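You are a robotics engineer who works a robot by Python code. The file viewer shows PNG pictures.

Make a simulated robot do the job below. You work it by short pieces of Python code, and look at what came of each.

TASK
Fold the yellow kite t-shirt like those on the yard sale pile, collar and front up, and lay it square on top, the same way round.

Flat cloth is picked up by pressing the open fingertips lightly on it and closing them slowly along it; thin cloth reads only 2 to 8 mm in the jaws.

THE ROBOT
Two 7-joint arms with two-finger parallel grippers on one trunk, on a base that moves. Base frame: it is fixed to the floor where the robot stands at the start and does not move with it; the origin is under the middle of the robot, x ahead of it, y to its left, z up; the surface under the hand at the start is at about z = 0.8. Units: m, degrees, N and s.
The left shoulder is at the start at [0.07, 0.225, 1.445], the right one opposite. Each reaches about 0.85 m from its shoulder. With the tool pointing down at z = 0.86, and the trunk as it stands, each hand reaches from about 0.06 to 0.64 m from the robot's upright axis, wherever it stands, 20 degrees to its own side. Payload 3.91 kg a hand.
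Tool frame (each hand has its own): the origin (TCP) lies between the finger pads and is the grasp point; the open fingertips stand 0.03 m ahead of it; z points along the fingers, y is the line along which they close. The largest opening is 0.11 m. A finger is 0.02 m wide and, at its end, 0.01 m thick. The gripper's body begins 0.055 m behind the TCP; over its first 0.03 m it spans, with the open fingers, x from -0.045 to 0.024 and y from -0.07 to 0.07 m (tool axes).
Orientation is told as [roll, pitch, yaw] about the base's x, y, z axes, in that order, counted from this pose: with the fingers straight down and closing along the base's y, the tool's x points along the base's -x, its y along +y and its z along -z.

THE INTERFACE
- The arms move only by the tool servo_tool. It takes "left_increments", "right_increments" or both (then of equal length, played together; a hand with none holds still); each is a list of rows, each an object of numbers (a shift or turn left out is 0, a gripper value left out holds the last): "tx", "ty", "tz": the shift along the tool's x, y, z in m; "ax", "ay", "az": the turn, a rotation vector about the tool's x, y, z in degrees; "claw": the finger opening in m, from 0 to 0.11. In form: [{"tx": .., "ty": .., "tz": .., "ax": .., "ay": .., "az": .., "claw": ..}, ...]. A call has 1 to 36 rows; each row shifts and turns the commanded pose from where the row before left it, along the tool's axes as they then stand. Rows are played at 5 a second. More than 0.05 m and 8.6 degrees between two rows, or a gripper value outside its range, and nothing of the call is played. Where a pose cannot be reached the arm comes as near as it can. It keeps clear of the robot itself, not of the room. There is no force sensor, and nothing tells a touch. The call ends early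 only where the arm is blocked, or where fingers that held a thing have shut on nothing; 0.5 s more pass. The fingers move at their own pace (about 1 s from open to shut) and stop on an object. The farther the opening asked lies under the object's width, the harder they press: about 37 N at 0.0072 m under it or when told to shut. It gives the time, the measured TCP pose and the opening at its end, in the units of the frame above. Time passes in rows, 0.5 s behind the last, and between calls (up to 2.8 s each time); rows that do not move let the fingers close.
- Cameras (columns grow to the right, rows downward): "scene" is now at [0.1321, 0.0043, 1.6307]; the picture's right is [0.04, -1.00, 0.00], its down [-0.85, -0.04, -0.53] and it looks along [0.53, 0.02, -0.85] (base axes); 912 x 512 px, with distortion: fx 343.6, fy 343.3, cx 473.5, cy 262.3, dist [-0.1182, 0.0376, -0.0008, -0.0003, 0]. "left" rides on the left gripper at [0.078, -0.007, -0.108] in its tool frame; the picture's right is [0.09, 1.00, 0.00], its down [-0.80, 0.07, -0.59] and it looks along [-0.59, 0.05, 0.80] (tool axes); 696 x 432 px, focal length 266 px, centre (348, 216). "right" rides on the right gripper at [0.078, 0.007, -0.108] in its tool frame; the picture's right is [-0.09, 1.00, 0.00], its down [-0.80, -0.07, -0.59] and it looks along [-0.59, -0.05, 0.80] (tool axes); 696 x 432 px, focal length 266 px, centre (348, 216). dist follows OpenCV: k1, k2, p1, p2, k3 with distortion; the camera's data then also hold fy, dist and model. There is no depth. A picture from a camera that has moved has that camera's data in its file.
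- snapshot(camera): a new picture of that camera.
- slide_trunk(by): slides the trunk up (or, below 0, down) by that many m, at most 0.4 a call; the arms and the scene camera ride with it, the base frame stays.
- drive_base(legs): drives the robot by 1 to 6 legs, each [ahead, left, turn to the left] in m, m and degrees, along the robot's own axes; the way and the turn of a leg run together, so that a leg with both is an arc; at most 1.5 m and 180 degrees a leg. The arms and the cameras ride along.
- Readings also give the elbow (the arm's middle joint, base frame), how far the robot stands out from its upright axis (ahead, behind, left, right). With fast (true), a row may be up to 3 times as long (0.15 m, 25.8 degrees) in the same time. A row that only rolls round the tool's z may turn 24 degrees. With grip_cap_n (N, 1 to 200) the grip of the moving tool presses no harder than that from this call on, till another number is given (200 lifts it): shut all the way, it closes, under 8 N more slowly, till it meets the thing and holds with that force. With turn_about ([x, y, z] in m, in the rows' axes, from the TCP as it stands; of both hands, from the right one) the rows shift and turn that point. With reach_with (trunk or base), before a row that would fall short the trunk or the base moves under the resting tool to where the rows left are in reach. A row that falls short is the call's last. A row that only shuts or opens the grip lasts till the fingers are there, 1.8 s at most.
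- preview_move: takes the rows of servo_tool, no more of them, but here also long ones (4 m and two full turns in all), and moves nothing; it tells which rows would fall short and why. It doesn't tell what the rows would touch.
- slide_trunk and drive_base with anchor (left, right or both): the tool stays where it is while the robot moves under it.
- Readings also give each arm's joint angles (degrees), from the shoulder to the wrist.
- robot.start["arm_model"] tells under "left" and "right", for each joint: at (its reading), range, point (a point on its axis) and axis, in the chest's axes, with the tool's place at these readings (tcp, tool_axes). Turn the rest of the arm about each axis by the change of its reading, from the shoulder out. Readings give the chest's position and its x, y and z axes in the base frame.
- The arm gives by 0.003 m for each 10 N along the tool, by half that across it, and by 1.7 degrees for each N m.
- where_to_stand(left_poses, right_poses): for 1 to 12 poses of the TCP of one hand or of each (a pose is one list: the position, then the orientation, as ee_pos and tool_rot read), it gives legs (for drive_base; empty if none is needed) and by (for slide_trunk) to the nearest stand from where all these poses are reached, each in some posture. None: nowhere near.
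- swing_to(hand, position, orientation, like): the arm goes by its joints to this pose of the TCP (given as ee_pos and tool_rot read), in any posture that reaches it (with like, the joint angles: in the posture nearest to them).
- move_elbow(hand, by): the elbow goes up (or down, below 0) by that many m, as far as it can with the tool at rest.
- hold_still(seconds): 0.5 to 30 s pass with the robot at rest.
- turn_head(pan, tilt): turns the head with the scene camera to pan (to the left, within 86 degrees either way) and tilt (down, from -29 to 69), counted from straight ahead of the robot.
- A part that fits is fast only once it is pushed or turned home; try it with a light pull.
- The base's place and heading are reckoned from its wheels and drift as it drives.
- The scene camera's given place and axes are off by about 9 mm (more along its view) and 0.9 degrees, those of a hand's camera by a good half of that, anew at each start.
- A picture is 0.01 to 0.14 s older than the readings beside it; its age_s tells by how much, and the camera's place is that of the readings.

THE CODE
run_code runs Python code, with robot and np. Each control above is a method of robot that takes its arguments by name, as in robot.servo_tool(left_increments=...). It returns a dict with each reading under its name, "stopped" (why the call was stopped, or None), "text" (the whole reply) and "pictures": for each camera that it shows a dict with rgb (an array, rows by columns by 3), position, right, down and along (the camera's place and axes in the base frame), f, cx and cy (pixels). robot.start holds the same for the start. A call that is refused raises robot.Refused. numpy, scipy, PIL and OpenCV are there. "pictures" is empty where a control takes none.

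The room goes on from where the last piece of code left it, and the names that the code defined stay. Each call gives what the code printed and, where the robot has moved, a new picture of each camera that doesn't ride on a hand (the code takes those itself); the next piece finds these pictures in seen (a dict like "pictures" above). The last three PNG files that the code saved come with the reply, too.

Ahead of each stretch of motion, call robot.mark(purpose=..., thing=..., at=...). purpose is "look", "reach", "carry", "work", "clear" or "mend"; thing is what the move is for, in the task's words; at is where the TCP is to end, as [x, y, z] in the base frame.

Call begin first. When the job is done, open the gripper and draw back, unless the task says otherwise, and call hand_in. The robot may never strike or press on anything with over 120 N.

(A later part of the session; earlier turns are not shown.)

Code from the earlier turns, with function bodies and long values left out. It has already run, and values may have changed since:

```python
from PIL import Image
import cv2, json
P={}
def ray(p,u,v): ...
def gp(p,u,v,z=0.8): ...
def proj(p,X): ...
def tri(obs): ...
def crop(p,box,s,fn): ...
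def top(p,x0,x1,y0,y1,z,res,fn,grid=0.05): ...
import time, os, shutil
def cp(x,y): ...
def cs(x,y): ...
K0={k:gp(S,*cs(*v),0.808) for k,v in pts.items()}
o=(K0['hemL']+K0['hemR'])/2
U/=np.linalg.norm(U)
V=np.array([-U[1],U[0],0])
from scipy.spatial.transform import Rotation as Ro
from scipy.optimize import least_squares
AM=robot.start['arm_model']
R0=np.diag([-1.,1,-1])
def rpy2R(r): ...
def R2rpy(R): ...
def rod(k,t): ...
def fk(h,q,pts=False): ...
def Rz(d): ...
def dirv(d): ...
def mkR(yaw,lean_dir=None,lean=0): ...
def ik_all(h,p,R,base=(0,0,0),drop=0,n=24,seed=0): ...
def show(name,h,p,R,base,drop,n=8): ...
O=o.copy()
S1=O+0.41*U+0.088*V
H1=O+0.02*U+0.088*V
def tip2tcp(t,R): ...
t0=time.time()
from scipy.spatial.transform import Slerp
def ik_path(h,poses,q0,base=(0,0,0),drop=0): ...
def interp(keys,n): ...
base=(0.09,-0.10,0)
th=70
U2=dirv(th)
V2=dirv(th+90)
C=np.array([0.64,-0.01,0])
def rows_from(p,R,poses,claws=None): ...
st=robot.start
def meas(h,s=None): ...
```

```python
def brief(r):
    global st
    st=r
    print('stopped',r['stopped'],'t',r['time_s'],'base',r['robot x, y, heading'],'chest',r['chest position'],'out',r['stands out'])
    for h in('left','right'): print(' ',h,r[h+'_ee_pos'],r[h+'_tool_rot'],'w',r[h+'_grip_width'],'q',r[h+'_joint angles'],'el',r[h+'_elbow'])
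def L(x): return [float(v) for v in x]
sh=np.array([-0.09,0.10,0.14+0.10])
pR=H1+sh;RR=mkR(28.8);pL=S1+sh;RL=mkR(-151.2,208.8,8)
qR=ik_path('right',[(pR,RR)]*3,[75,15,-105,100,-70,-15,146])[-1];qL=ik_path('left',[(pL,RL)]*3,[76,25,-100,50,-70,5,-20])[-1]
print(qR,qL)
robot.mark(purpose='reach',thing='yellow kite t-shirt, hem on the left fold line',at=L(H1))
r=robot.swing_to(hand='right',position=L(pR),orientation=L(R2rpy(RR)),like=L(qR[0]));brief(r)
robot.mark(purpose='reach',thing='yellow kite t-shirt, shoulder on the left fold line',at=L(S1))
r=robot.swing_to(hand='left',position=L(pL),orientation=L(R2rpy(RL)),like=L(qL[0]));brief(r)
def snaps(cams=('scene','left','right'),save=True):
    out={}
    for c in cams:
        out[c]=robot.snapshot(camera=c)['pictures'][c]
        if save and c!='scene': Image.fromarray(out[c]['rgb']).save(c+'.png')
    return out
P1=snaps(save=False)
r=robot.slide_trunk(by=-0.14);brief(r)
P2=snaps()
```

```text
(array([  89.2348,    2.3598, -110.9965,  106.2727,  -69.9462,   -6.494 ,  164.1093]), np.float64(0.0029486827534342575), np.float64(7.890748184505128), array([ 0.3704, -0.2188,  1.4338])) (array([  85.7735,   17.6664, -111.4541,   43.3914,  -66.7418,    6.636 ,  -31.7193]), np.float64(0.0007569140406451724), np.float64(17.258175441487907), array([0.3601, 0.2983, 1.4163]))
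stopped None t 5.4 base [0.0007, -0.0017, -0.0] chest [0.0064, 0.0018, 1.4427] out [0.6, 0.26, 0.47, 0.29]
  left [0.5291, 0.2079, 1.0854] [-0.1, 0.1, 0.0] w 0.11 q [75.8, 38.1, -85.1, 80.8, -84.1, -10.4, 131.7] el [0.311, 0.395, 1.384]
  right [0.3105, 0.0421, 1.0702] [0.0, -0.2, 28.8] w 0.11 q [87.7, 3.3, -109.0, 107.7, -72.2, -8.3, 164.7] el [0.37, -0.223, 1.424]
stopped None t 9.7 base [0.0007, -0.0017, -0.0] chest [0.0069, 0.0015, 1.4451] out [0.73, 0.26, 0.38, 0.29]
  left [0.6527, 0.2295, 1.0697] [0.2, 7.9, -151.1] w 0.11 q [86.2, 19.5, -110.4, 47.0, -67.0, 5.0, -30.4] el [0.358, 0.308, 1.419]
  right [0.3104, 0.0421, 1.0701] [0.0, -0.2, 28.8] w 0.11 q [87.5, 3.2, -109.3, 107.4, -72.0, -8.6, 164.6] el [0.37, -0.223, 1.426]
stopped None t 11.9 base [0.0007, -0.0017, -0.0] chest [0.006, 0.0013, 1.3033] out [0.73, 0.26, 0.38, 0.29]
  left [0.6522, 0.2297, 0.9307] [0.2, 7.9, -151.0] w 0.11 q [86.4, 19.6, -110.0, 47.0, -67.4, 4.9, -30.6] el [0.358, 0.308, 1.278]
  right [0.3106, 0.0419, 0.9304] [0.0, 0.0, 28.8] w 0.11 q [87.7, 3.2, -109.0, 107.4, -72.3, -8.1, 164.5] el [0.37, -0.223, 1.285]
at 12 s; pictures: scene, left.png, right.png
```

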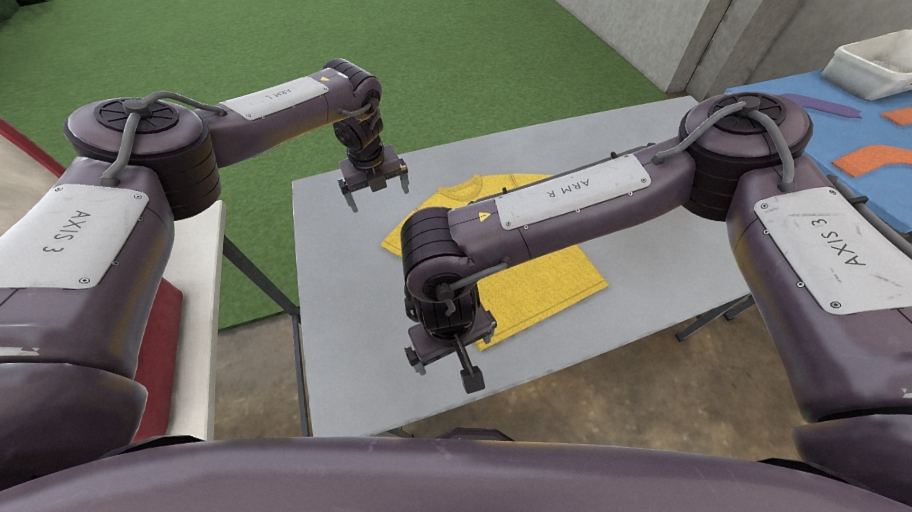

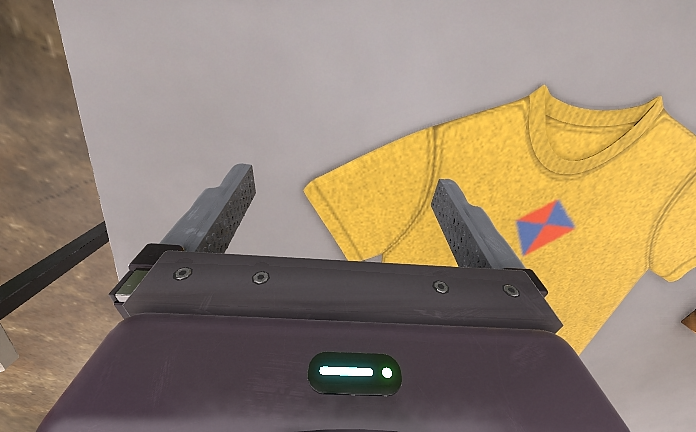

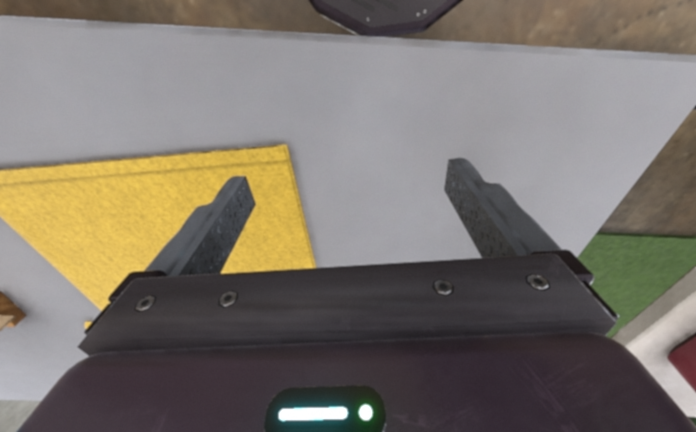

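```python
def ymask(rgb):
    hsv=cv2.cvtColor(rgb,cv2.COLOR_RGB2HSV)
    return ((hsv[...,0]>17)&(hsv[...,0]<34)&(hsv[...,1]>110)&(hsv[...,2]>90)).astype(np.uint8)
def plane_height(pa,pb,box,zs=np.arange(0.785,0.83,0.002),res=0.001):
    out=[]
    for z in zs:
        A=top(pa,*box,z,res,None,0);B=top(pb,*box,z,res,None,0)
        m=cv2.erode(cv2.morphologyEx(ymask(A),cv2.MORPH_CLOSE,np.ones((9,9)))&cv2.morphologyEx(ymask(B),cv2.MORPH_CLOSE,np.ones((9,9))),np.ones((5,5)))>0
        def hp(I):
            g=I.astype(np.float32).mean(-1);return cv2.GaussianBlur(g,(0,0),1.2)-cv2.GaussianBlur(g,(0,0),5)
        a,b=hp(A)[m],hp(B)[m]
        out.append((round(z,3),round(float(np.corrcoef(a,b)[0,1]),2)))
    return out
print(plane_height(P1['left'],P2['left'],(0.55,0.87,-0.1,0.27)))
print(plane_height(P1['right'],P2['right'],(0.33,0.55,-0.25,0.05)))
print('foot',gp(P2['scene'],400,430,0.0),gp(P2['scene'],390,431,0.0))
Image.fromarray(np.vstack([P1['right']['rgb'],P2['right']['rgb']])).save('a.png')
Image.fromarray(np.vstack([P1['scene']['rgb'][380:470,340:600],P2['scene']['rgb'][380:470,340:600]])).resize((1040,720),Image.BICUBIC).save('b.png')
Image.fromarray(np.hstack([top(P1['left'],0.5,0.9,-0.2,0.3,0.805,0.0008,None),top(P2['left'],0.5,0.9,-0.2,0.3,0.805,0.0008,None)])).save('c.png')
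```

```text
[(np.float64(0.785), 0.1), (np.float64(0.787), 0.15), (np.float64(0.789), 0.2), (np.float64(0.791), 0.29), (np.float64(0.793), 0.42), (np.float64(0.795), 0.58), (np.float64(0.797), 0.68), (np.float64(0.799), 0.69), (np.float64(0.801), 0.6), (np.float64(0.803), 0.48), (np.float64(0.805), 0.38), (np.float64(0.807), 0.31), (np.float64(0.809), 0.25), (np.float64(0.811), 0.18), (np.float64(0.813), 0.11), (np.float64(0.815), 0.06), (np.float64(0.817), 0.02), (np.float64(0.819), -0.0), (np.float64(0.821), -0.03), (np.float64(0.823), -0.05), (np.float64(0.825), -0.06), (np.float64(0.827), -0.06), (np.float64(0.829), -0.05)]
[(np.float64(0.785), 0.17), (np.float64(0.787), 0.21), (np.float64(0.789), 0.25), (np.float64(0.791), 0.28), (np.float64(0.793), 0.33), (np.float64(0.795), 0.37), (np.float64(0.797), 0.42), (np.float64(0.799), 0.47), (np.float64(0.801), 0.53), (np.float64(0.803), 0.57), (np.float64(0.805), 0.6), (np.float64(0.807), 0.63), (np.float64(0.809), 0.63), (np.float64(0.811), 0.54), (np.float64(0.813), 0.45), (np.float64(0.815), 0.4), (np.float64(0.817), 0.32), (np.float64(0.819), 0.25), (np.float64(0.821), 0.18), (np.float64(0.823), 0.13), (np.float64(0.825), 0.11), (np.float64(0.827), 0.07), (np.float64(0.829), 0.05)]
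foot [ 0.2557  0.3039 -0.    ] [0.2494 0.3438 0.    ]
at 12 s; pictures: a.png, b.png, c.png
```

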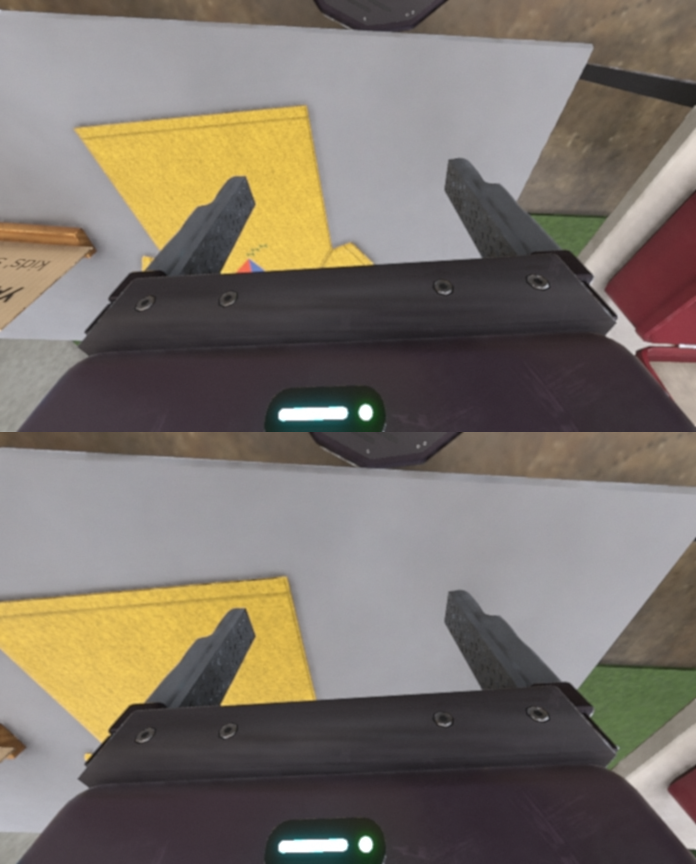

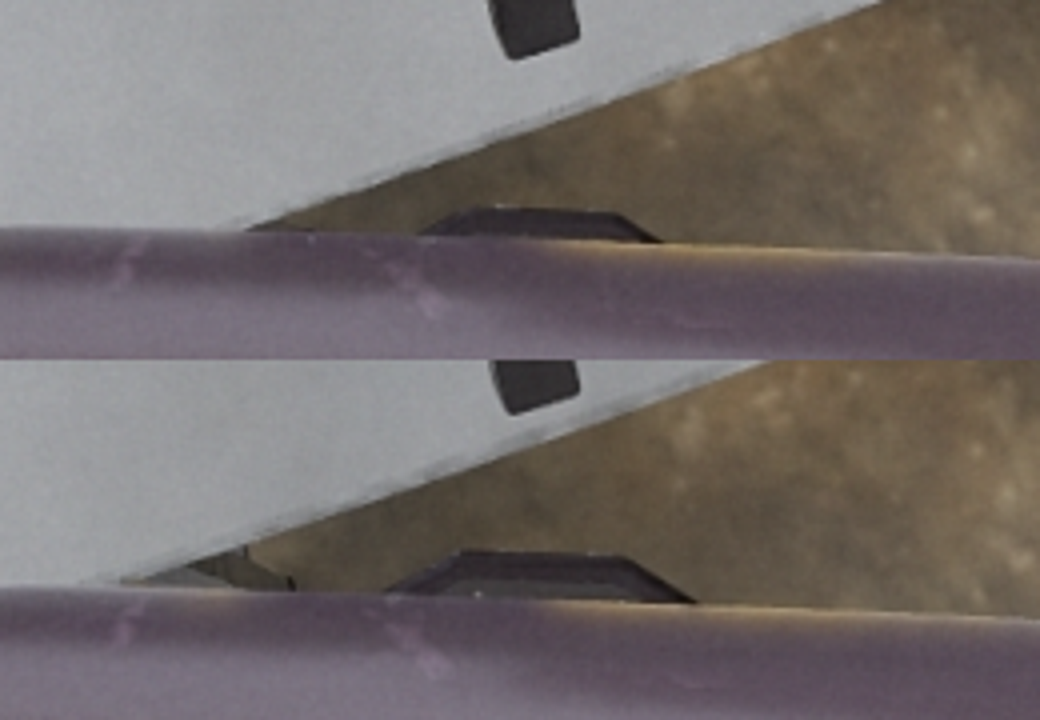

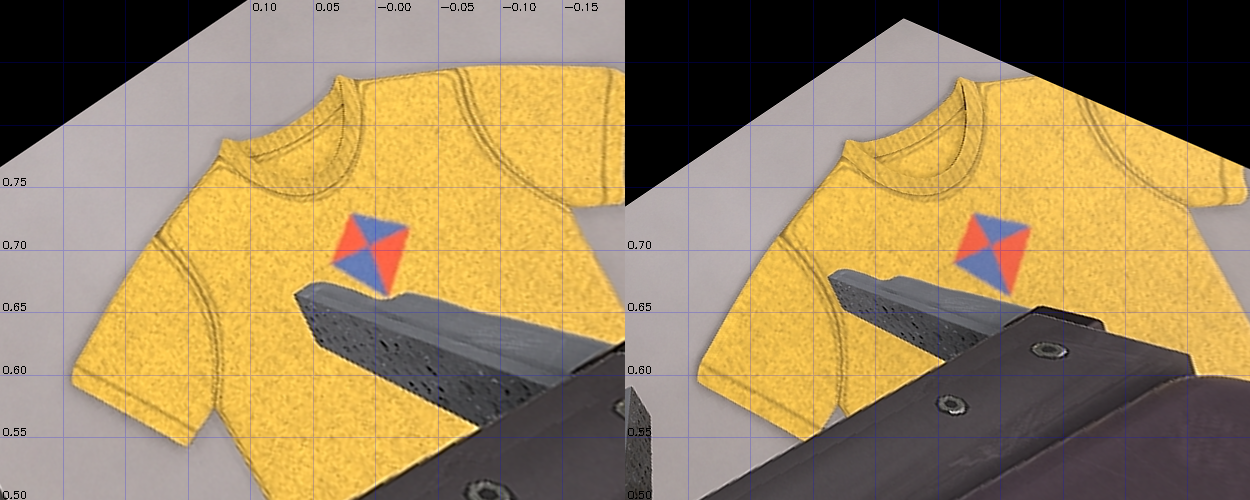

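```python
ST1=dict(st)
robot.mark(purpose='reach',thing='yellow kite t-shirt, left fold line',at=L(S1+[0,0,0.1]))
r=robot.drive_base(legs=[[0.09,-0.10,0]]);brief(r)
P3=snaps(save=False)
def grid_zoom(p,box,s):
    im=np.array(Image.fromarray(p['rgb']).crop(box).resize(((box[2]-box[0])*s,(box[3]-box[1])*s),Image.BICUBIC))
    return im
Image.fromarray(np.vstack([np.hstack([grid_zoom(P2[h],(215,145,275,225),6),grid_zoom(P2[h],(420,145,480,225),6)]) for h in('left','right')])).save('a.png')
Image.fromarray(np.hstack([P3['left']['rgb'],P3['right']['rgb']])).save('b.png')
```

```text
stopped None t 13.9 base [0.0944, -0.098, 0.0] chest [0.0985, -0.0971, 1.3032] out [0.73, 0.26, 0.38, 0.29]
  left [0.7441, 0.1318, 0.93] [0.1, 7.8, -151.0] w 0.11 q [86.3, 19.7, -110.0, 47.1, -67.4, 4.8, -30.6] el [0.449, 0.211, 1.278]
  right [0.4027, -0.0559, 0.93] [0.1, 0.0, 28.8] w 0.11 q [87.6, 3.1, -109.0, 107.3, -72.3, -8.1, 164.5] el [0.462, -0.32, 1.285]
at 14 s; pictures: scene, a.png, b.png
```

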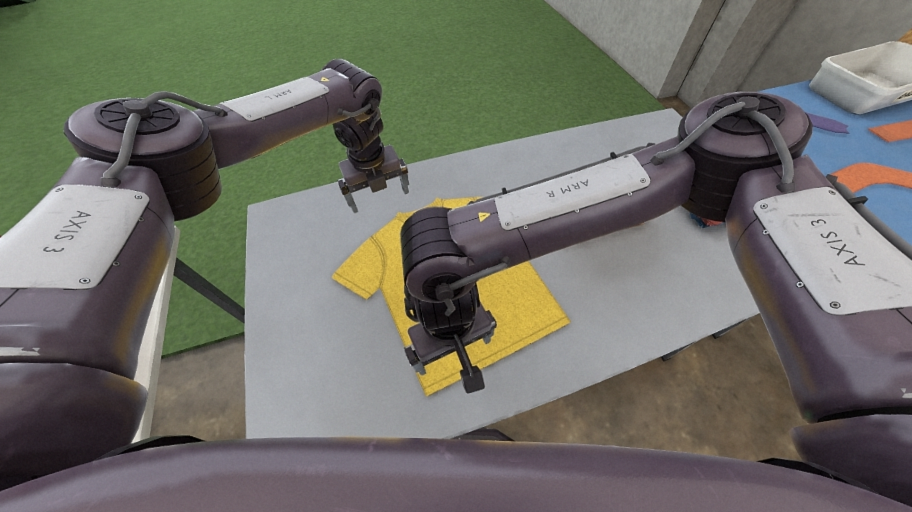

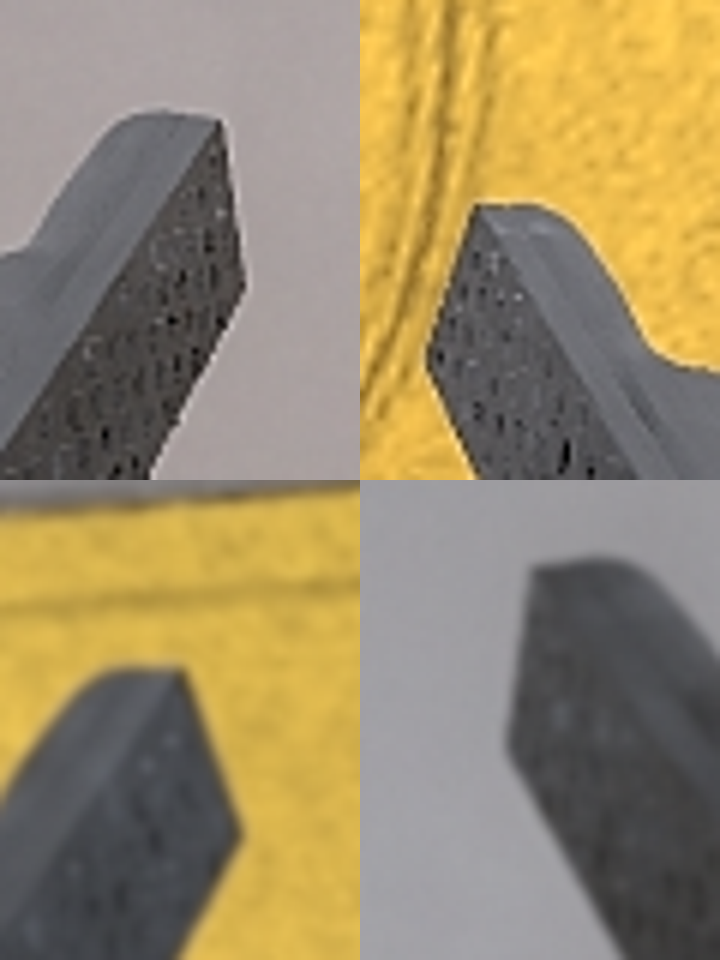

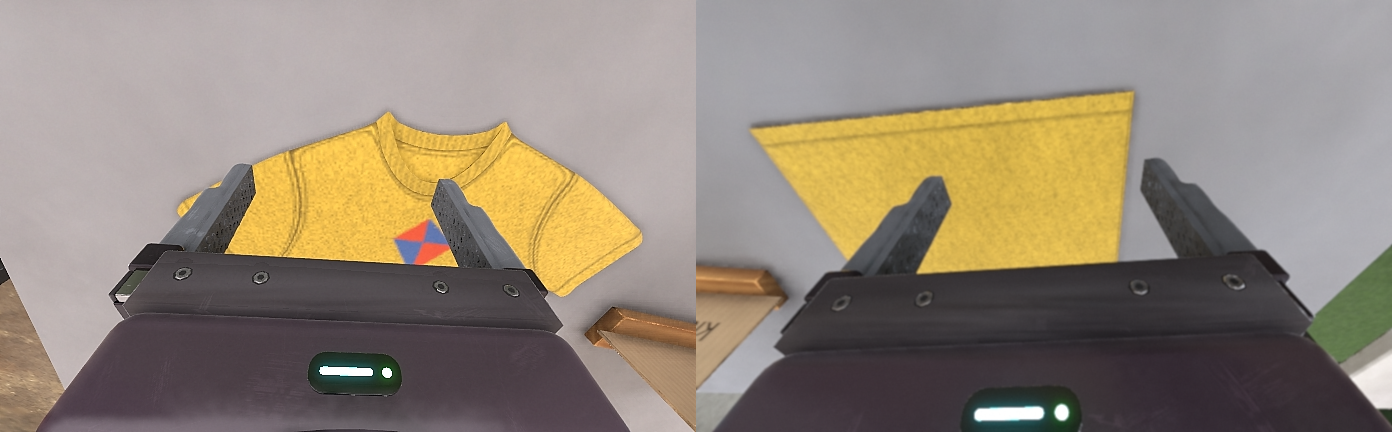

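```python
def corr(p,c):
    A=np.array([p['right'],p['down'],p['along']]).T
    A2=A@Ro.from_rotvec(c[3:]).as_matrix()
    q=dict(p);q['position']=p['position']+A@c[:3];q['right'],q['down'],q['along']=A2.T
    return q
tipobs={'left':[((0.01,-0.055),(251.2,164.5)),((-0.01,-0.055),(255.5,192.5)),((0.01,0.055),(438.8,178.7)),((-0.01,0.055),(430.7,204.8))],
'right':[((0.01,-0.055),(245.2,175.8)),((-0.01,-0.055),(255.2,204.2)),((0.01,0.055),(448.2,159.2)),((-0.01,0.055),(443.8,189.2))]}
sets=[P,P1,P2,P3]
def kite_c(p):
    rgb=p['rgb'].astype(int);m=((rgb[...,2]>rgb[...,0]+25)&(rgb[...,2]>rgb[...,1]+20)&(rgb[...,2]>130)).astype(np.uint8)
    return m
obs=[('hemL',0,'scene',479.1,368.7),('hemL',0,'right',515.5,15.8),('hemL',1,'right',306,106),('hemL',2,'right',287,144.5),('hemL',3,'right',437.5,91.5),('hemL',3,'scene',426,396),
('hemR',0,'right',262,187),('hemR',1,'right',76,128),('hemR',2,'scene',608,287),('hemR',3,'right',54.5,128),('hemR',3,'scene',570,322),
('cuffLb',0,'scene',423.5,292.3),('cuffLb',0,'left',303.7,102.3),('cuffLb',0,'right',592,186.5),('cuffLb',3,'scene',367,300),('cuffLb',1,'right',352,242),
('cuffLt',0,'scene',392.1,273.5),('cuffLt',0,'left',365,143),('cuffLt',0,'right',644,213),('cuffLt',2,'left',304,189),('cuffLt',3,'left',177,210),('cuffLt',2,'scene',381,245),('cuffLt',3,'scene',331,276),
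('colL',0,'scene',443.5,219.5),('colL',0,'left',289.5,235.5),('colL',2,'left',545,84),('colL',3,'left',388,111),('colL',2,'scene',438,187),
('colR',0,'scene',476.5,207.5),('colR',0,'left',244,252),('colR',2,'left',661,95),('colR',3,'left',506,121),('colR',2,'scene',477,174),
('cuffRb',0,'scene',551.5,236.5),('cuffRb',0,'left',102,203),('cuffRb',3,'left',563,296),('cuffRb',2,'left',676,283)]
names=sorted({o_[0] for o_ in obs});cams=['scene','left','right']
def unpack(x): return {c:x[6*i:6*i+6] for i,c in enumerate(cams)},x[18],x[19:22],{n:x[22+2*i:24+2*i] for i,n in enumerate(names)}
def res(x):
    cc,z,dr,pt=unpack(x);r=[]
    for n,s,c,u,v in obs:
        X=np.r_[pt[n],z]
        if s==3: X=Rz(dr[2])@(X-[0.09,-0.1,0])+[0.09+dr[0],-0.1+dr[1],0]
        r+=list((proj(corr(sets[s][c],cc[c]),X)-[u,v])/0.9)
    for h in tipobs:
        p_,R_=meas(h,ST1)
        for (a,b),uv in tipobs[h]: r+=list((proj(corr(P2[h],cc[h]),p_+R_@[a,b,0.03])-uv)/0.7)
    for c in cams:
        k=1 if c=='scene' else .6
        r+=list(cc[c][:3]/(0.007*k))+list(cc[c][3:]/(np.radians(0.7)*k))
    r+=list(dr/[0.004,0.004,0.4])
    return np.array(r)
x0=np.r_[np.zeros(18),0.803,0,0,0,np.concatenate([K0[n][:2] for n in names])]
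s=least_squares(res,x0,loss='soft_l1',x_scale=0.01)
CC,zc,dr,pt=unpack(s.x)
print('z',zc,'drift',dr,'rms',np.sqrt(np.mean(s.fun**2)),np.abs(s.fun).max())
for c in cams: print(c,CC[c][:3],np.degrees(CC[c][3:]))
def cal(Ps): return {c:corr(p,CC[c]) for c,p in Ps.items()}
Q=cal(P3)
Kn={n:Rz(dr[2])@(np.r_[pt[n],zc]-[0.09,-0.1,0])+[0.09+dr[0],-0.1+dr[1],0] for n in names}
O=(Kn['hemL']+Kn['hemR'])/2;n_=(Kn['colL']+Kn['colR'])/2
U=n_-O;U[2]=0;U/=np.linalg.norm(U);V=np.array([-U[1],U[0],0])
print(O,np.degrees(np.arctan2(U[1],U[0])))
for k,v in Kn.items(): print(k,v,round((v-O)@U,3),round((v-O)@V,3))
for nm,(u,v) in dict(shL=(289,151),neckL=(376,122),shR=(570,170)).items():
    X=gp(Q['left'],u,v,zc);print(nm,round((X-O)@U,3),round((X-O)@V,3))
S0=cal(P)['scene']
for z in (0.845,0.85,0.855):
    c=[gp(S0,*cp(*q),z)[:2] for q in [(205,245),(595,157),(857,462),(450,565)]]
    print(z,np.array(c).round(3).tolist(),'len',np.linalg.norm(c[0]-c[1]).round(3),np.linalg.norm(c[2]-c[3]).round(3),'w',np.linalg.norm(c[1]-c[2]).round(3),np.linalg.norm(c[0]-c[3]).round(3))
print('table',[gp(S0,*q,0.8) for q in [(311,213),(674,128),(815,273),(338,436),(398,437)]])
print('sign',[gp(S0,*q,0.8) for q in [(578,237),(650,230),(612,240)]], tri([(S0,593.5,198.5),(cal(P2)['scene'],606,161)]))
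```

```text
z 0.8004162362251743 drift [0.0002 0.0009 0.0433] rms 0.8418804122437442 2.7593735317782375
scene [-0.002   0.0014  0.0117] [-0.2808  0.4297  0.0777]
left [ 0.0008  0.0008 -0.0034] [0.4333 0.0243 0.2655]
right [ 0.0027 -0.0004  0.0084] [ 0.4589 -0.4775  0.1151]
[ 0.4263 -0.1452  0.8004] 28.82228942486311
colL [0.7944 0.119  0.8004] 0.45 0.054
colR [0.8466 0.0246 0.8004] 0.45 -0.054
cuffLb [0.5446 0.1502 0.8004] 0.246 0.202
cuffLt [0.5966 0.2433 0.8004] 0.337 0.258
cuffRb [ 0.7437 -0.2092  0.8004] 0.247 -0.209
hemL [ 0.3475 -0.0009  0.8004] 0.001 0.164
hemR [ 0.5051 -0.2894  0.8004] -0.001 -0.164
shL 0.407 0.141
neckL 0.44 0.063
shR 0.411 -0.135
0.845 [[0.939, -0.628], [1.007, -0.827], [0.84, -0.876], [0.777, -0.679]] len 0.21 0.207 w 0.174 0.17
0.85 [[0.934, -0.624], [1.001, -0.822], [0.835, -0.87], [0.773, -0.674]] len 0.209 0.206 w 0.173 0.169
0.855 [[0.929, -0.62], [0.995, -0.816], [0.831, -0.865], [0.769, -0.67]] len 0.207 0.204 w 0.172 0.168
table [array([0.8076, 0.5401, 0.8   ]), array([ 1.3096, -0.7606,  0.8   ]), array([ 0.6469, -1.0181,  0.8   ]), array([0.1808, 0.3026, 0.8   ]), array([0.1877, 0.1687, 0.8   ])]
sign [array([ 0.7461, -0.2887,  0.8   ]), array([ 0.7841, -0.522 ,  0.8   ]), array([ 0.7398, -0.3919,  0.8   ])] (array([ 0.8353, -0.3233,  0.875 ]), [np.float64(0.004257432020609279), np.float64(0.004257432020609226)])
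at 14 s; pictures: none, as the robot has not moved
```

```python
CMD={h:meas(h,st) for h in('left','right')}
def ease(n):
    t=np.linspace(0,1,n+1)[1:];return t*t*(3-2*t)*0.7+0.3*t
def seg(a,b,n,e=True):
    sl=Slerp([0,1],Ro.from_matrix([a[1],b[1]]));ts=ease(n) if e else np.linspace(0,1,n+1)[1:]
    return [(a[0]+(b[0]-a[0])*t,sl(min(t,1)).as_matrix()) for t in ts]
def tipose(t,R): return (np.array(t,float)-0.03*R[:,2],R)
def tip(pose): return pose[0]+0.03*pose[1][:,2]
def go(left=None,right=None,cl=None,cr=None,preview=False,**kw):
    a={}
    if left: a['left_increments']=rows_from(*CMD['left'],left,cl)
    if right: a['right_increments']=rows_from(*CMD['right'],right,cr)
    if preview:
        t=robot.preview_move(**a)['text'];print('PREVIEW',t);return t
    r=robot.servo_tool(**a,**kw);brief(r)
    for h,x in(('left',left),('right',right)):
        if x:
            CMD[h]=x[-1];m=meas(h,r)
            print('  err',h,((m[0]-x[-1][0])*1000).round(1),'mm',np.degrees(Ro.from_matrix(m[1]@x[-1][1].T).as_rotvec()).round(1))
    return r
yaw0=28.8
RL=mkR(yaw0-180,yaw0+180,9);RR=mkR(yaw0)
gL=O+0.402*U+0.088*V;gR=O+0.022*U+0.088*V
def atz(p,z): return np.array([p[0],p[1],z])
n=7
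l=seg(CMD['left'],tipose(atz(gL,0.807),RL),n);r_=seg(CMD['right'],tipose(atz(gR,0.806),RR),n)
cw=list(np.linspace(0.11,0.06,6)[1:])+[0.06]*2
t=go(l+[tipose(atz(gL,0.795),RL)],r_+[tipose(atz(gR,0.795),RR)],preview=True)
if 'short' not in t:
    robot.mark(purpose='reach',thing='yellow kite t-shirt, left fold line at shoulder and hem',at=L(l[-1][0]))
    r=go(l,r_,cw,cw);print(r['text'],r['pictures'].keys())
    P4=cal(snaps())
```

```text
PREVIEW every row is in reach
stopped None t 16.4 base [0.0943, -0.0979, 0.0] chest [0.0978, -0.0964, 1.303] out [0.71, 0.26, 0.36, 0.29]
  left [0.7322, 0.125, 0.8372] [-0.1, 8.9, -151.0] w 0.0598 q [76.0, 14.6, -112.1, 38.3, -58.2, 2.9, -31.5] el [0.446, 0.185, 1.225]
  right [0.4028, -0.057, 0.8363] [-0.3, -0.1, 28.9] w 0.0603 q [78.1, 0.2, -118.5, 96.1, -62.9, -15.3, 156.5] el [0.453, -0.306, 1.2321]
  err left [0.3 1.5 0.6] mm [0.  0.1 0.2]
  err right [-0.3  0.5  0.3] mm [-0.2 -0.2  0.1]
time_s: 16.4
left_ee_pos: [0.7322, 0.125, 0.8372]
left_tool_rot: [-0.1, 8.9, -151.0]
left_grip_width: 0.0598
left_joint angles: [76.0, 14.6, -112.1, 38.3, -58.2, 2.9, -31.5]
left_elbow: [0.446, 0.185, 1.225]
right_ee_pos: [0.4028, -0.057, 0.8363]
right_tool_rot: [-0.3, -0.1, 28.9]
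right_grip_width: 0.0603
right_joint angles: [78.1, 0.2, -118.5, 96.1, -62.9, -15.3, 156.5]
right_elbow: [0.453, -0.306, 1.2321]
left joints allow a turn about the tool's z of: [160.0, -360.0]
right joints allow a turn about the tool's z of: [30.0, -160.0]
trunk travel left (down, up): [-0.798, 0.142]
robot x, y, heading: [0.0943, -0.0979, 0.0]
stands out: [0.71, 0.26, 0.36, 0.29]
chest position: [0.0978, -0.0964, 1.303]
chest axes: [[1.0, 0.0006, -0.0047], [-0.0006, 1.0, -0.001], [0.0047, 0.001, 1.0]]
head pan, tilt: [2.4, 57.7] dict_keys([])
at 16 s; pictures: scene, left.png, right.png
```

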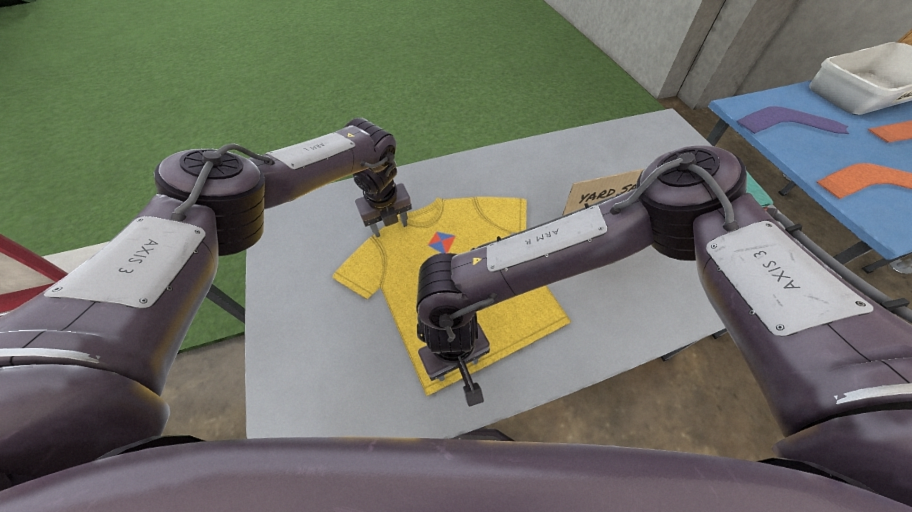

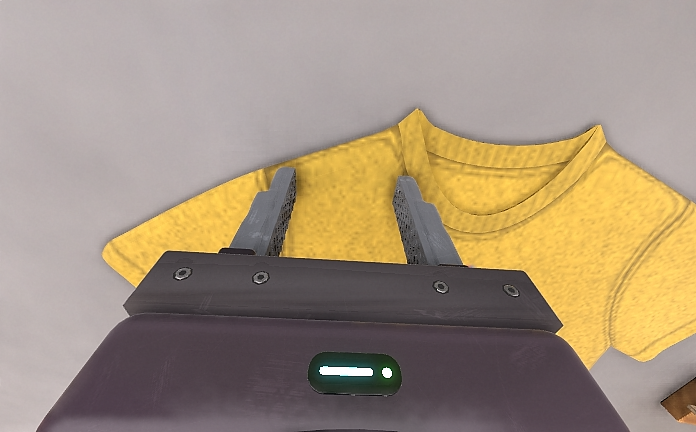

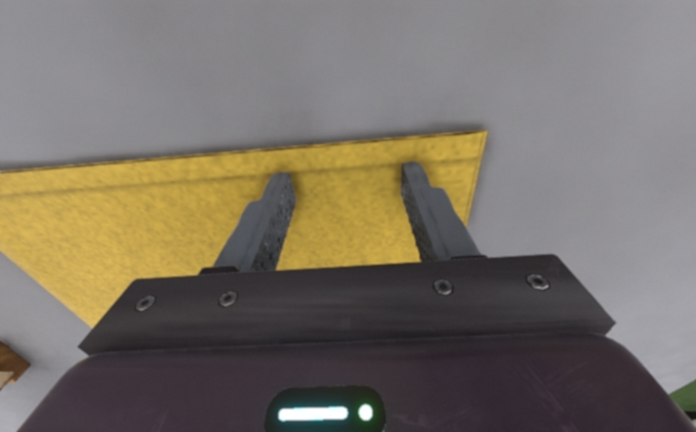

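```python
zs=np.arange(0.796,0.809,0.001)
print([ (float(a),b) for a,b in plane_height(Q['left'],P4['left'],(0.68,0.85,-0.05,0.2),zs,0.0006)])
print([ (float(a),b) for a,b in plane_height(Q['right'],P4['right'],(0.34,0.55,-0.2,0.02),zs,0.0006)])
l=seg(CMD['left'],tipose(atz(gL,0.7995),RL),2);r_=seg(CMD['right'],tipose(atz(gR,0.798),RR),2)
r=go(l,r_)
P5=cal(snaps())
```

```text
[(0.796, 0.33), (0.797, 0.4), (0.798, 0.48), (0.799, 0.56), (0.8, 0.64), (0.801, 0.69), (0.802, 0.72), (0.803, 0.73), (0.804, 0.69), (0.805, 0.63), (0.806, 0.56), (0.807, 0.47), (0.808, 0.38), (0.809, 0.31)]
[(0.796, 0.25), (0.797, 0.31), (0.798, 0.37), (0.799, 0.44), (0.8, 0.5), (0.801, 0.55), (0.802, 0.59), (0.803, 0.61), (0.804, 0.62), (0.805, 0.6), (0.806, 0.57), (0.807, 0.52), (0.808, 0.47), (0.809, 0.42)]
stopped None t 17.2 base [0.0944, -0.0979, 0.0] chest [0.0959, -0.0972, 1.3034] out [0.71, 0.26, 0.35, 0.29]
  left [0.7324, 0.1242, 0.8333] [0.0, 9.1, -151.0] w 0.0598 q [75.2, 13.5, -112.4, 36.3, -57.6, 3.4, -32.0] el [0.446, 0.18, 1.221]
  right [0.4029, -0.0573, 0.8321] [-0.2, -0.3, 28.9] w 0.0603 q [77.5, 0.2, -118.9, 95.2, -62.3, -15.5, 155.7] el [0.453, -0.306, 1.229]
  err left [0.5 0.7 4.2] mm [ 0.  -0.1  0.2]
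  err right [-0.2  0.2  4.1] mm [-0.  -0.4  0.1]
at 17 s; pictures: scene, left.png, right.png
```

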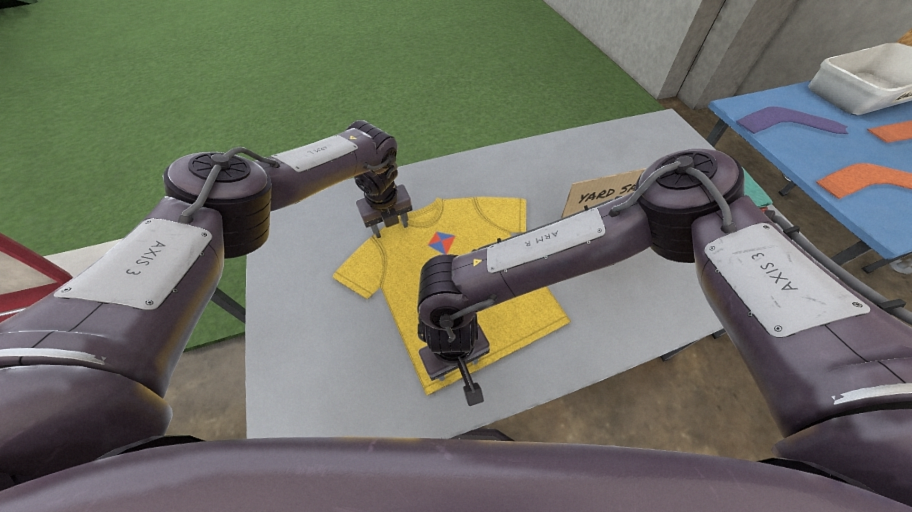

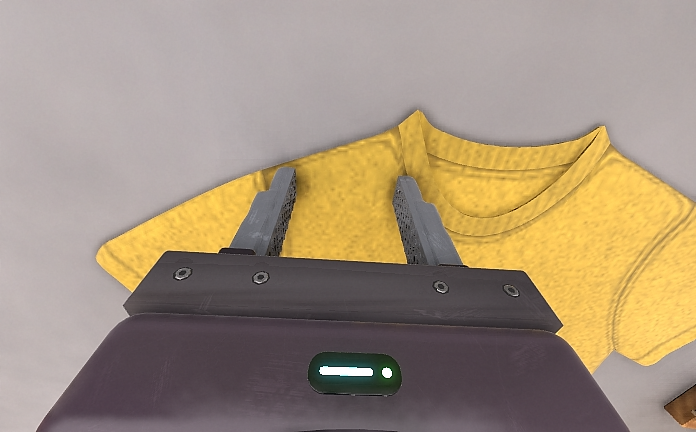

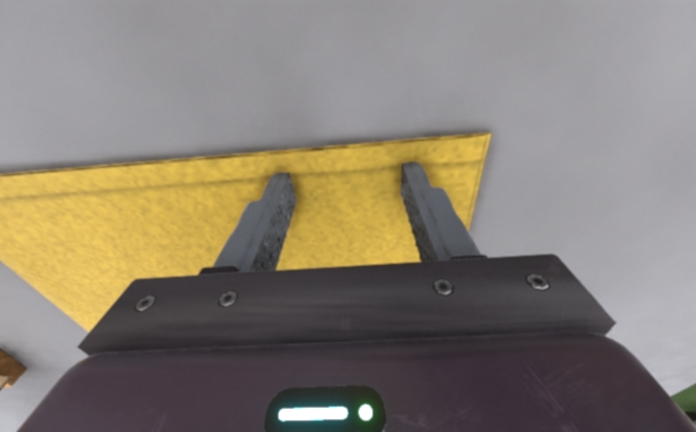

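```python
robot.mark(purpose='work',thing='yellow kite t-shirt, pinch the left fold line',at=L(CMD['left'][0]))
cw=[0.055,0.05,0.045,0.04,0.035,0.03]
r=go([CMD['left']]*6,[CMD['right']]*6,cw,cw)
P6=cal(snaps(save=False))
def two(Ps,box=(200,70,520,290),s=3,fn='a.png'):
    Image.fromarray(np.hstack([grid_zoom(Ps[h],box,s) for h in('left','right')])).save(fn)
two(P6)
```

```text
stopped None t 19.2 base [0.0944, -0.0979, 0.0] chest [0.0958, -0.0971, 1.303] out [0.71, 0.26, 0.35, 0.29]
  left [0.7326, 0.1243, 0.8333] [0.2, 9.1, -151.3] w 0.029 q [75.3, 13.8, -112.3, 36.6, -57.4, 3.4, -32.3] el [0.446, 0.181, 1.2209]
  right [0.4033, -0.0568, 0.8321] [-0.3, -0.2, 29.0] w 0.0288 q [77.5, 0.1, -118.8, 95.1, -62.4, -15.4, 155.6] el [0.453, -0.305, 1.229]
  err left [0.7 0.8 4.2] mm [-0.1 -0.2 -0.1]
  err right [0.2 0.7 4.1] mm [-0.2 -0.3  0.2]
at 19 s; pictures: scene, a.png
```

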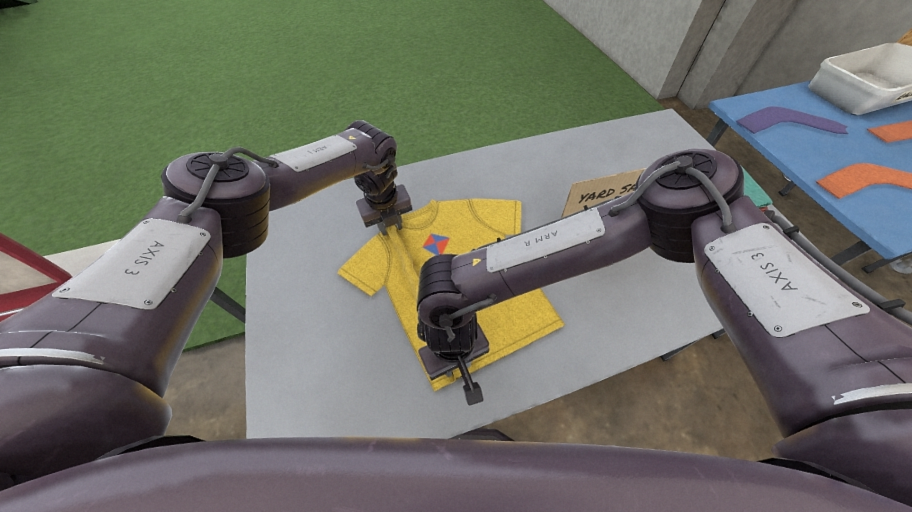

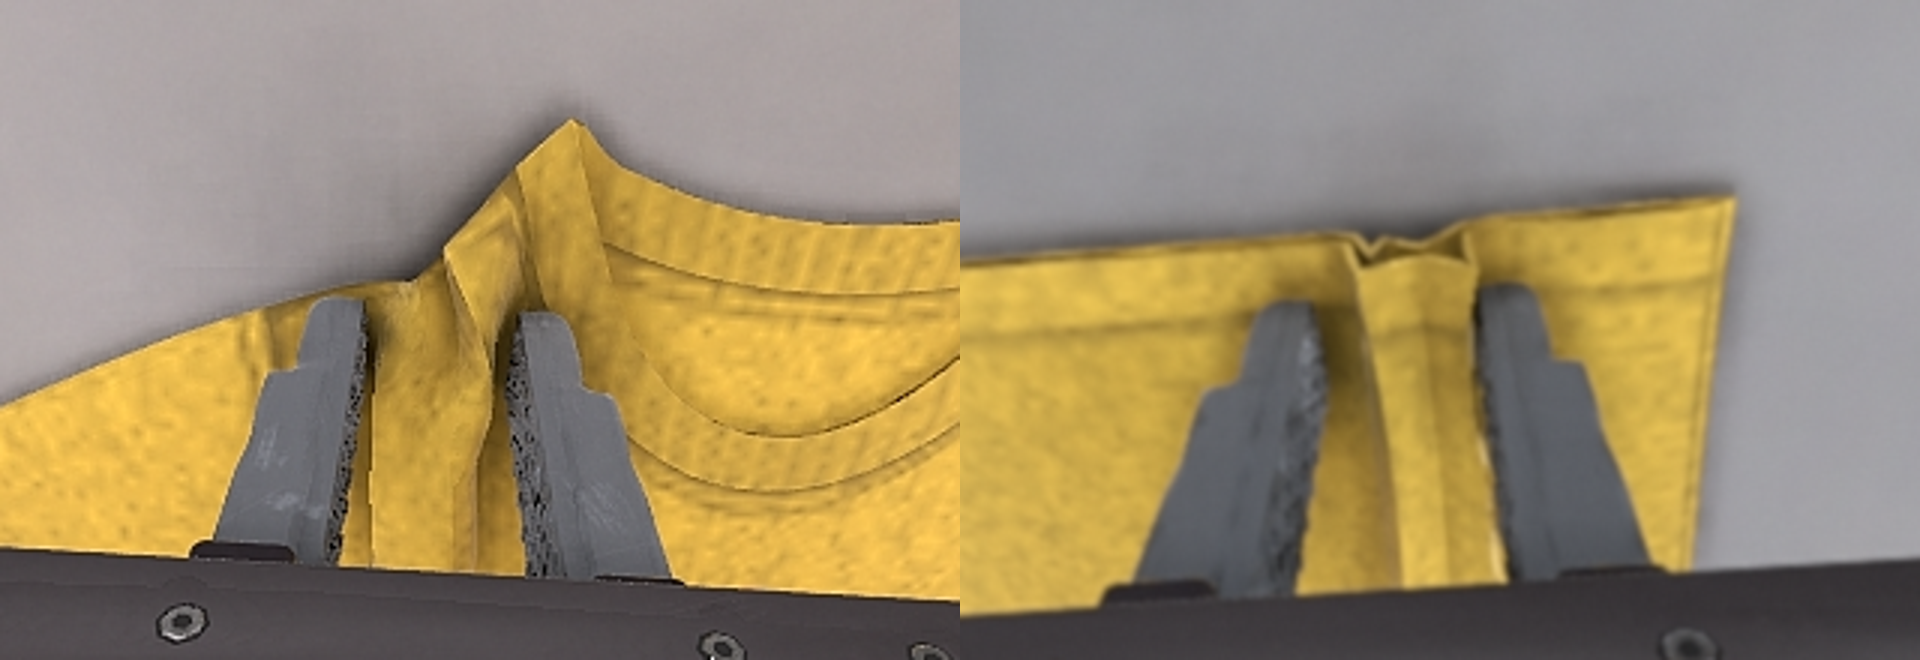

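```python
cw=[0.025,0.02,0.015,0.01,0.005,0.0,0.0]
up=lambda pose,dz:(pose[0]+[0,0,dz],pose[1])
r=go(seg(CMD['left'],up(CMD['left'],0.002),7),seg(CMD['right'],up(CMD['right'],0.002),7),cw,cw)
P7=cal(snaps(save=False));two(P7)
if min(st['left_grip_width'],st['right_grip_width'])>0.001:
    robot.mark(purpose='work',thing='yellow kite t-shirt, lift by the left fold line',at=L(CMD['left'][0]+[0,0,0.07]))
    mv=lambda pose,d:(pose[0]+d,pose[1])
    d=np.array([0,0,0.07])-0.015*V
    r=go(seg(CMD['left'],mv(CMD['left'],d+0.001*U),5),seg(CMD['right'],mv(CMD['right'],d-0.002*U),5))
    P8=cal(snaps(save=False));Image.fromarray(np.hstack([P8['left']['rgb'],P8['right']['rgb']])).save('b.png')
```

```text
stopped None t 26.5 base [0.0944, -0.0979, 0.0] chest [0.0969, -0.0966, 1.303] out [0.71, 0.26, 0.36, 0.29]
  left [0.7321, 0.1236, 0.8335] [-0.1, 9.1, -151.4] w 0.0056 q [75.5, 14.0, -112.3, 37.4, -57.7, 3.0, -32.0] el [0.446, 0.182, 1.222]
  right [0.4035, -0.0567, 0.8324] [0.2, -0.1, 29.0] w 0.0055 q [77.5, 0.6, -118.6, 95.4, -62.2, -15.3, 155.3] el [0.453, -0.308, 1.229]
  err left [0.2 0.1 2.4] mm [ 0.1 -0.  -0.2]
  err right [0.4 0.8 2.4] mm [0.2 0.  0.2]
stopped None t 28.5 base [0.0943, -0.0979, 0.0] chest [0.0979, -0.0966, 1.3025] out [0.72, 0.26, 0.37, 0.3]
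  left [0.7397, 0.1116, 0.9012] [-0.1, 9.1, -151.4] w 0.0055 q [82.9, 17.3, -109.2, 46.2, -65.1, 1.4, -29.2] el [0.45, 0.199, 1.26]
  right [0.4083, -0.0712, 0.9001] [0.1, 0.0, 29.0] w 0.0052 q [85.2, 5.4, -112.7, 105.9, -68.8, -11.0, 160.5] el [0.461, -0.332, 1.27]
  err left [-0.3  0.8  0.1] mm [ 0.1 -0.  -0.2]
  err right [-0.3  0.4  0.1] mm [0.1 0.  0.2]
at 29 s; pictures: scene, a.png, b.png
```

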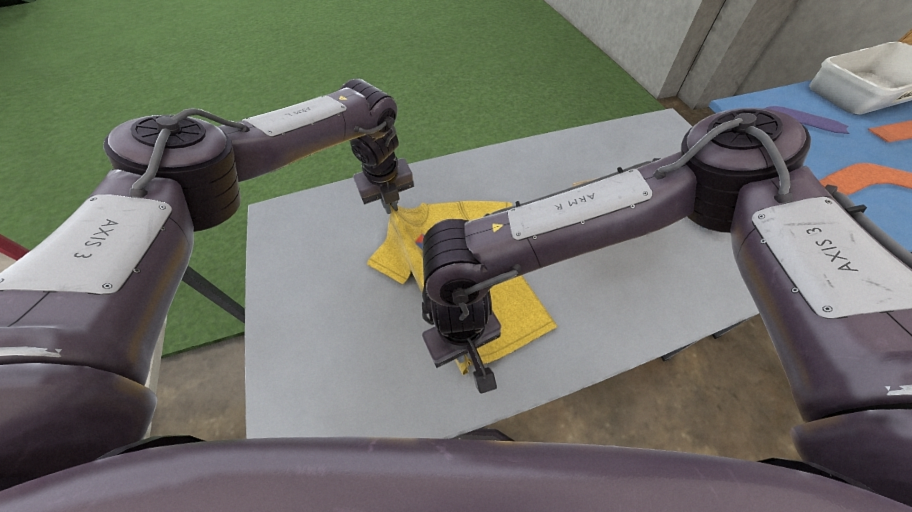

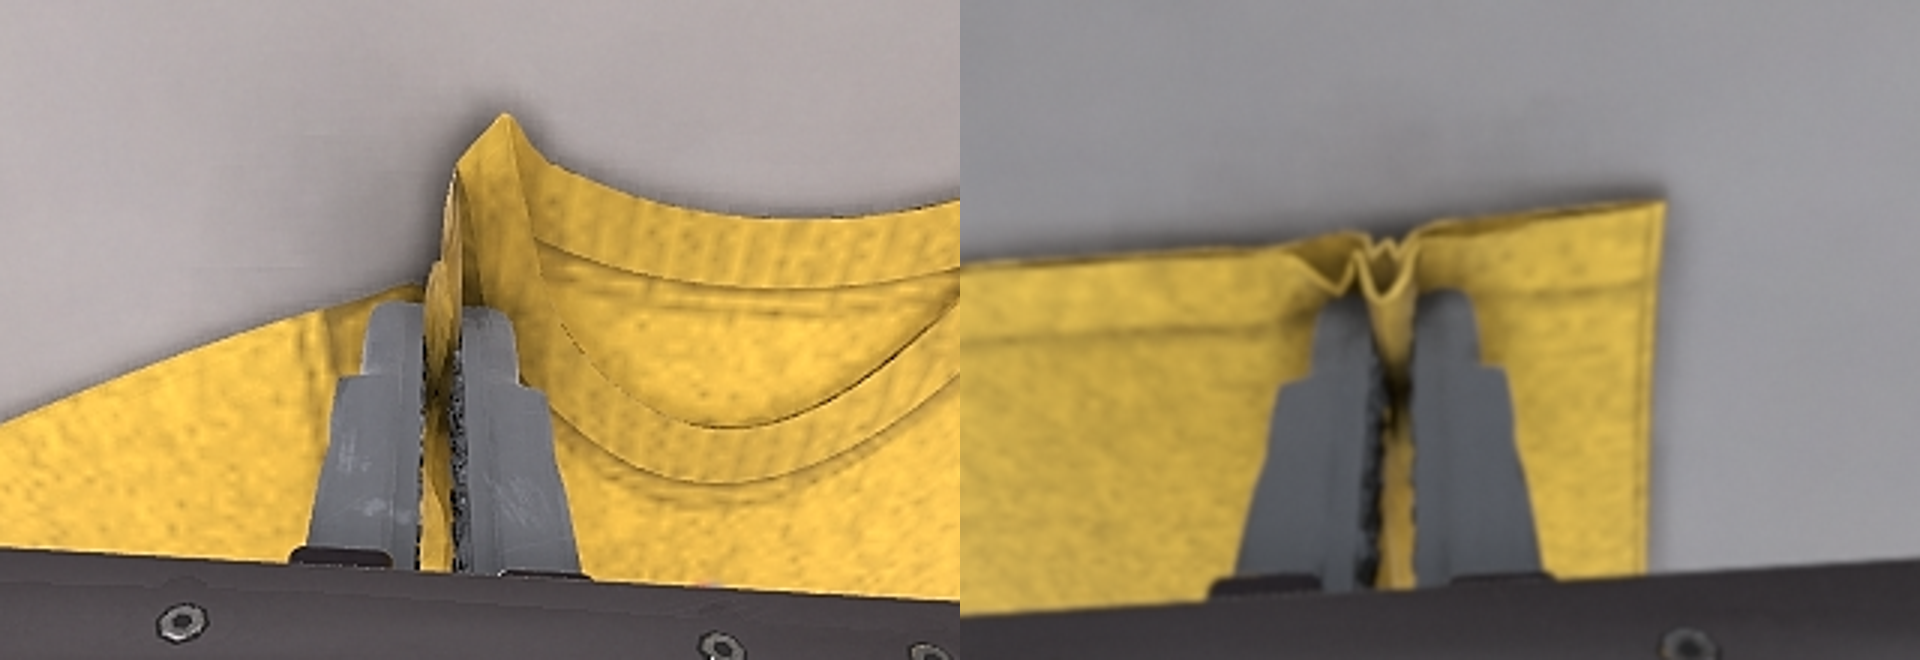

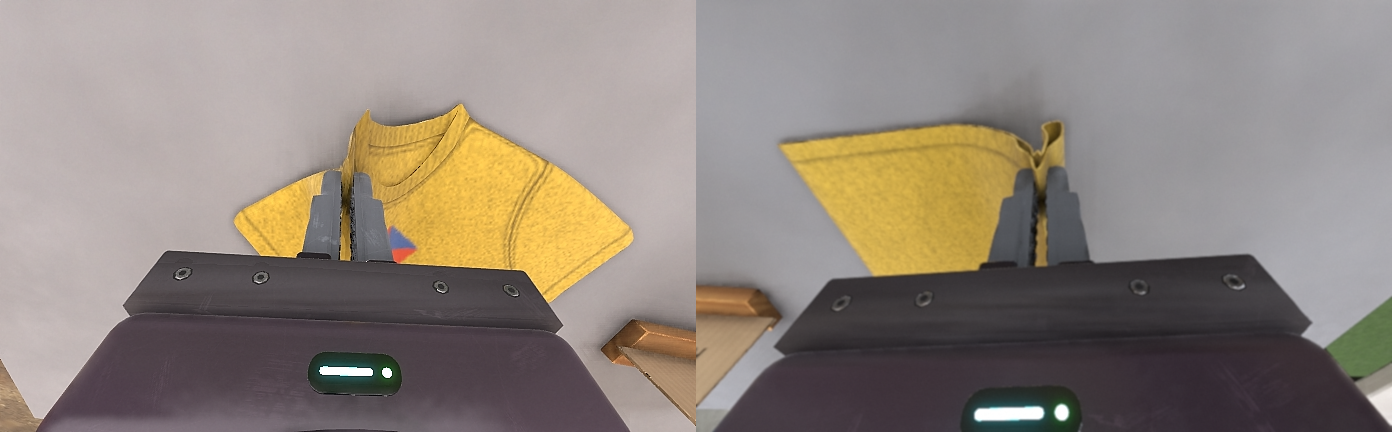

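```python
ZT=0.80
th=63;U2=dirv(th);V2=dirv(th+90);C=np.array([0.615,-0.04,0])
D=np.linalg.norm(tip(CMD['left'])-tip(CMD['right']));print('D',D)
def pair(v,z,ln,th=th,C=C,D=0.384,tl=0):
    Uu=dirv(th);Vv=dirv(th+90);m=C-0.013*Uu+v*Vv+[0,0,z]
    return tipose(m+D/2*Uu,mkR(th-180,th+90,ln)),tipose(m-D/2*Uu,mkR(th,th+90,ln))
def rigid(a,b,n,e=True):
    """both hands from pair a to pair b, the tips' distance changing evenly"""
    l=seg(a[0],b[0],n,e);r=seg(a[1],b[1],n,e);ts=ease(n) if e else np.linspace(0,1,n+1)[1:]
    da=np.linalg.norm(tip(a[0])-tip(a[1]));db=np.linalg.norm(tip(b[0])-tip(b[1]));Lo=[];Rr=[]
    for x,y,t in zip(l,r,ts):
        m=(tip(x)+tip(y))/2;d=tip(x)-tip(y);d*= (da+(db-da)*t)/np.linalg.norm(d)
        Lo.append(tipose(m+d/2,x[1]));Rr.append(tipose(m-d/2,y[1]))
    return Lo,Rr
cur=lambda:(CMD['left'],CMD['right'])
Ptop=pair(0.115,1.145,20);Prev=pair(-0.09,0.95,20);Pend=pair(0.06,0.812,38)
a=rigid(cur(),Ptop,8);b=rigid(Ptop,Prev,5);c=rigid(Prev,Pend,5)
t=go(a[0]+b[0]+c[0],a[1]+b[1]+c[1],preview=True)
if 'short' not in t:
    a=rigid(cur(),Ptop,16)
    robot.mark(purpose='work',thing='yellow kite t-shirt, lift it clear by the fold line',at=L(Ptop[0][0]))
    r=go(*a)
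    P9=cal(snaps())
```

```text
D 0.3830029373255511
PREVIEW every row is in reach
stopped None t 32.5 base [0.0943, -0.0979, 0.0] chest [0.0959, -0.096, 1.3036] out [0.53, 0.26, 0.57, 0.37]
  left [0.5839, 0.177, 1.1732] [19.9, 0.0, -116.9] w 0.0053 q [127.8, 65.8, -111.8, 113.2, -77.0, 11.9, 21.7] el [0.277, 0.393, 1.384]
  right [0.4104, -0.1649, 1.1737] [-19.8, 0.1, 62.9] w 0.0052 q [144.5, 17.6, -102.9, 137.4, -71.4, 26.9, 143.5] el [0.335, -0.395, 1.539]
  err left [-0.8  0.6  0. ] mm [0.  0.1 0.1]
  err right [0.1 0.9 0.5] mm [ 0.   0.2 -0.1]
at 33 s; pictures: scene, left.png, right.png
```

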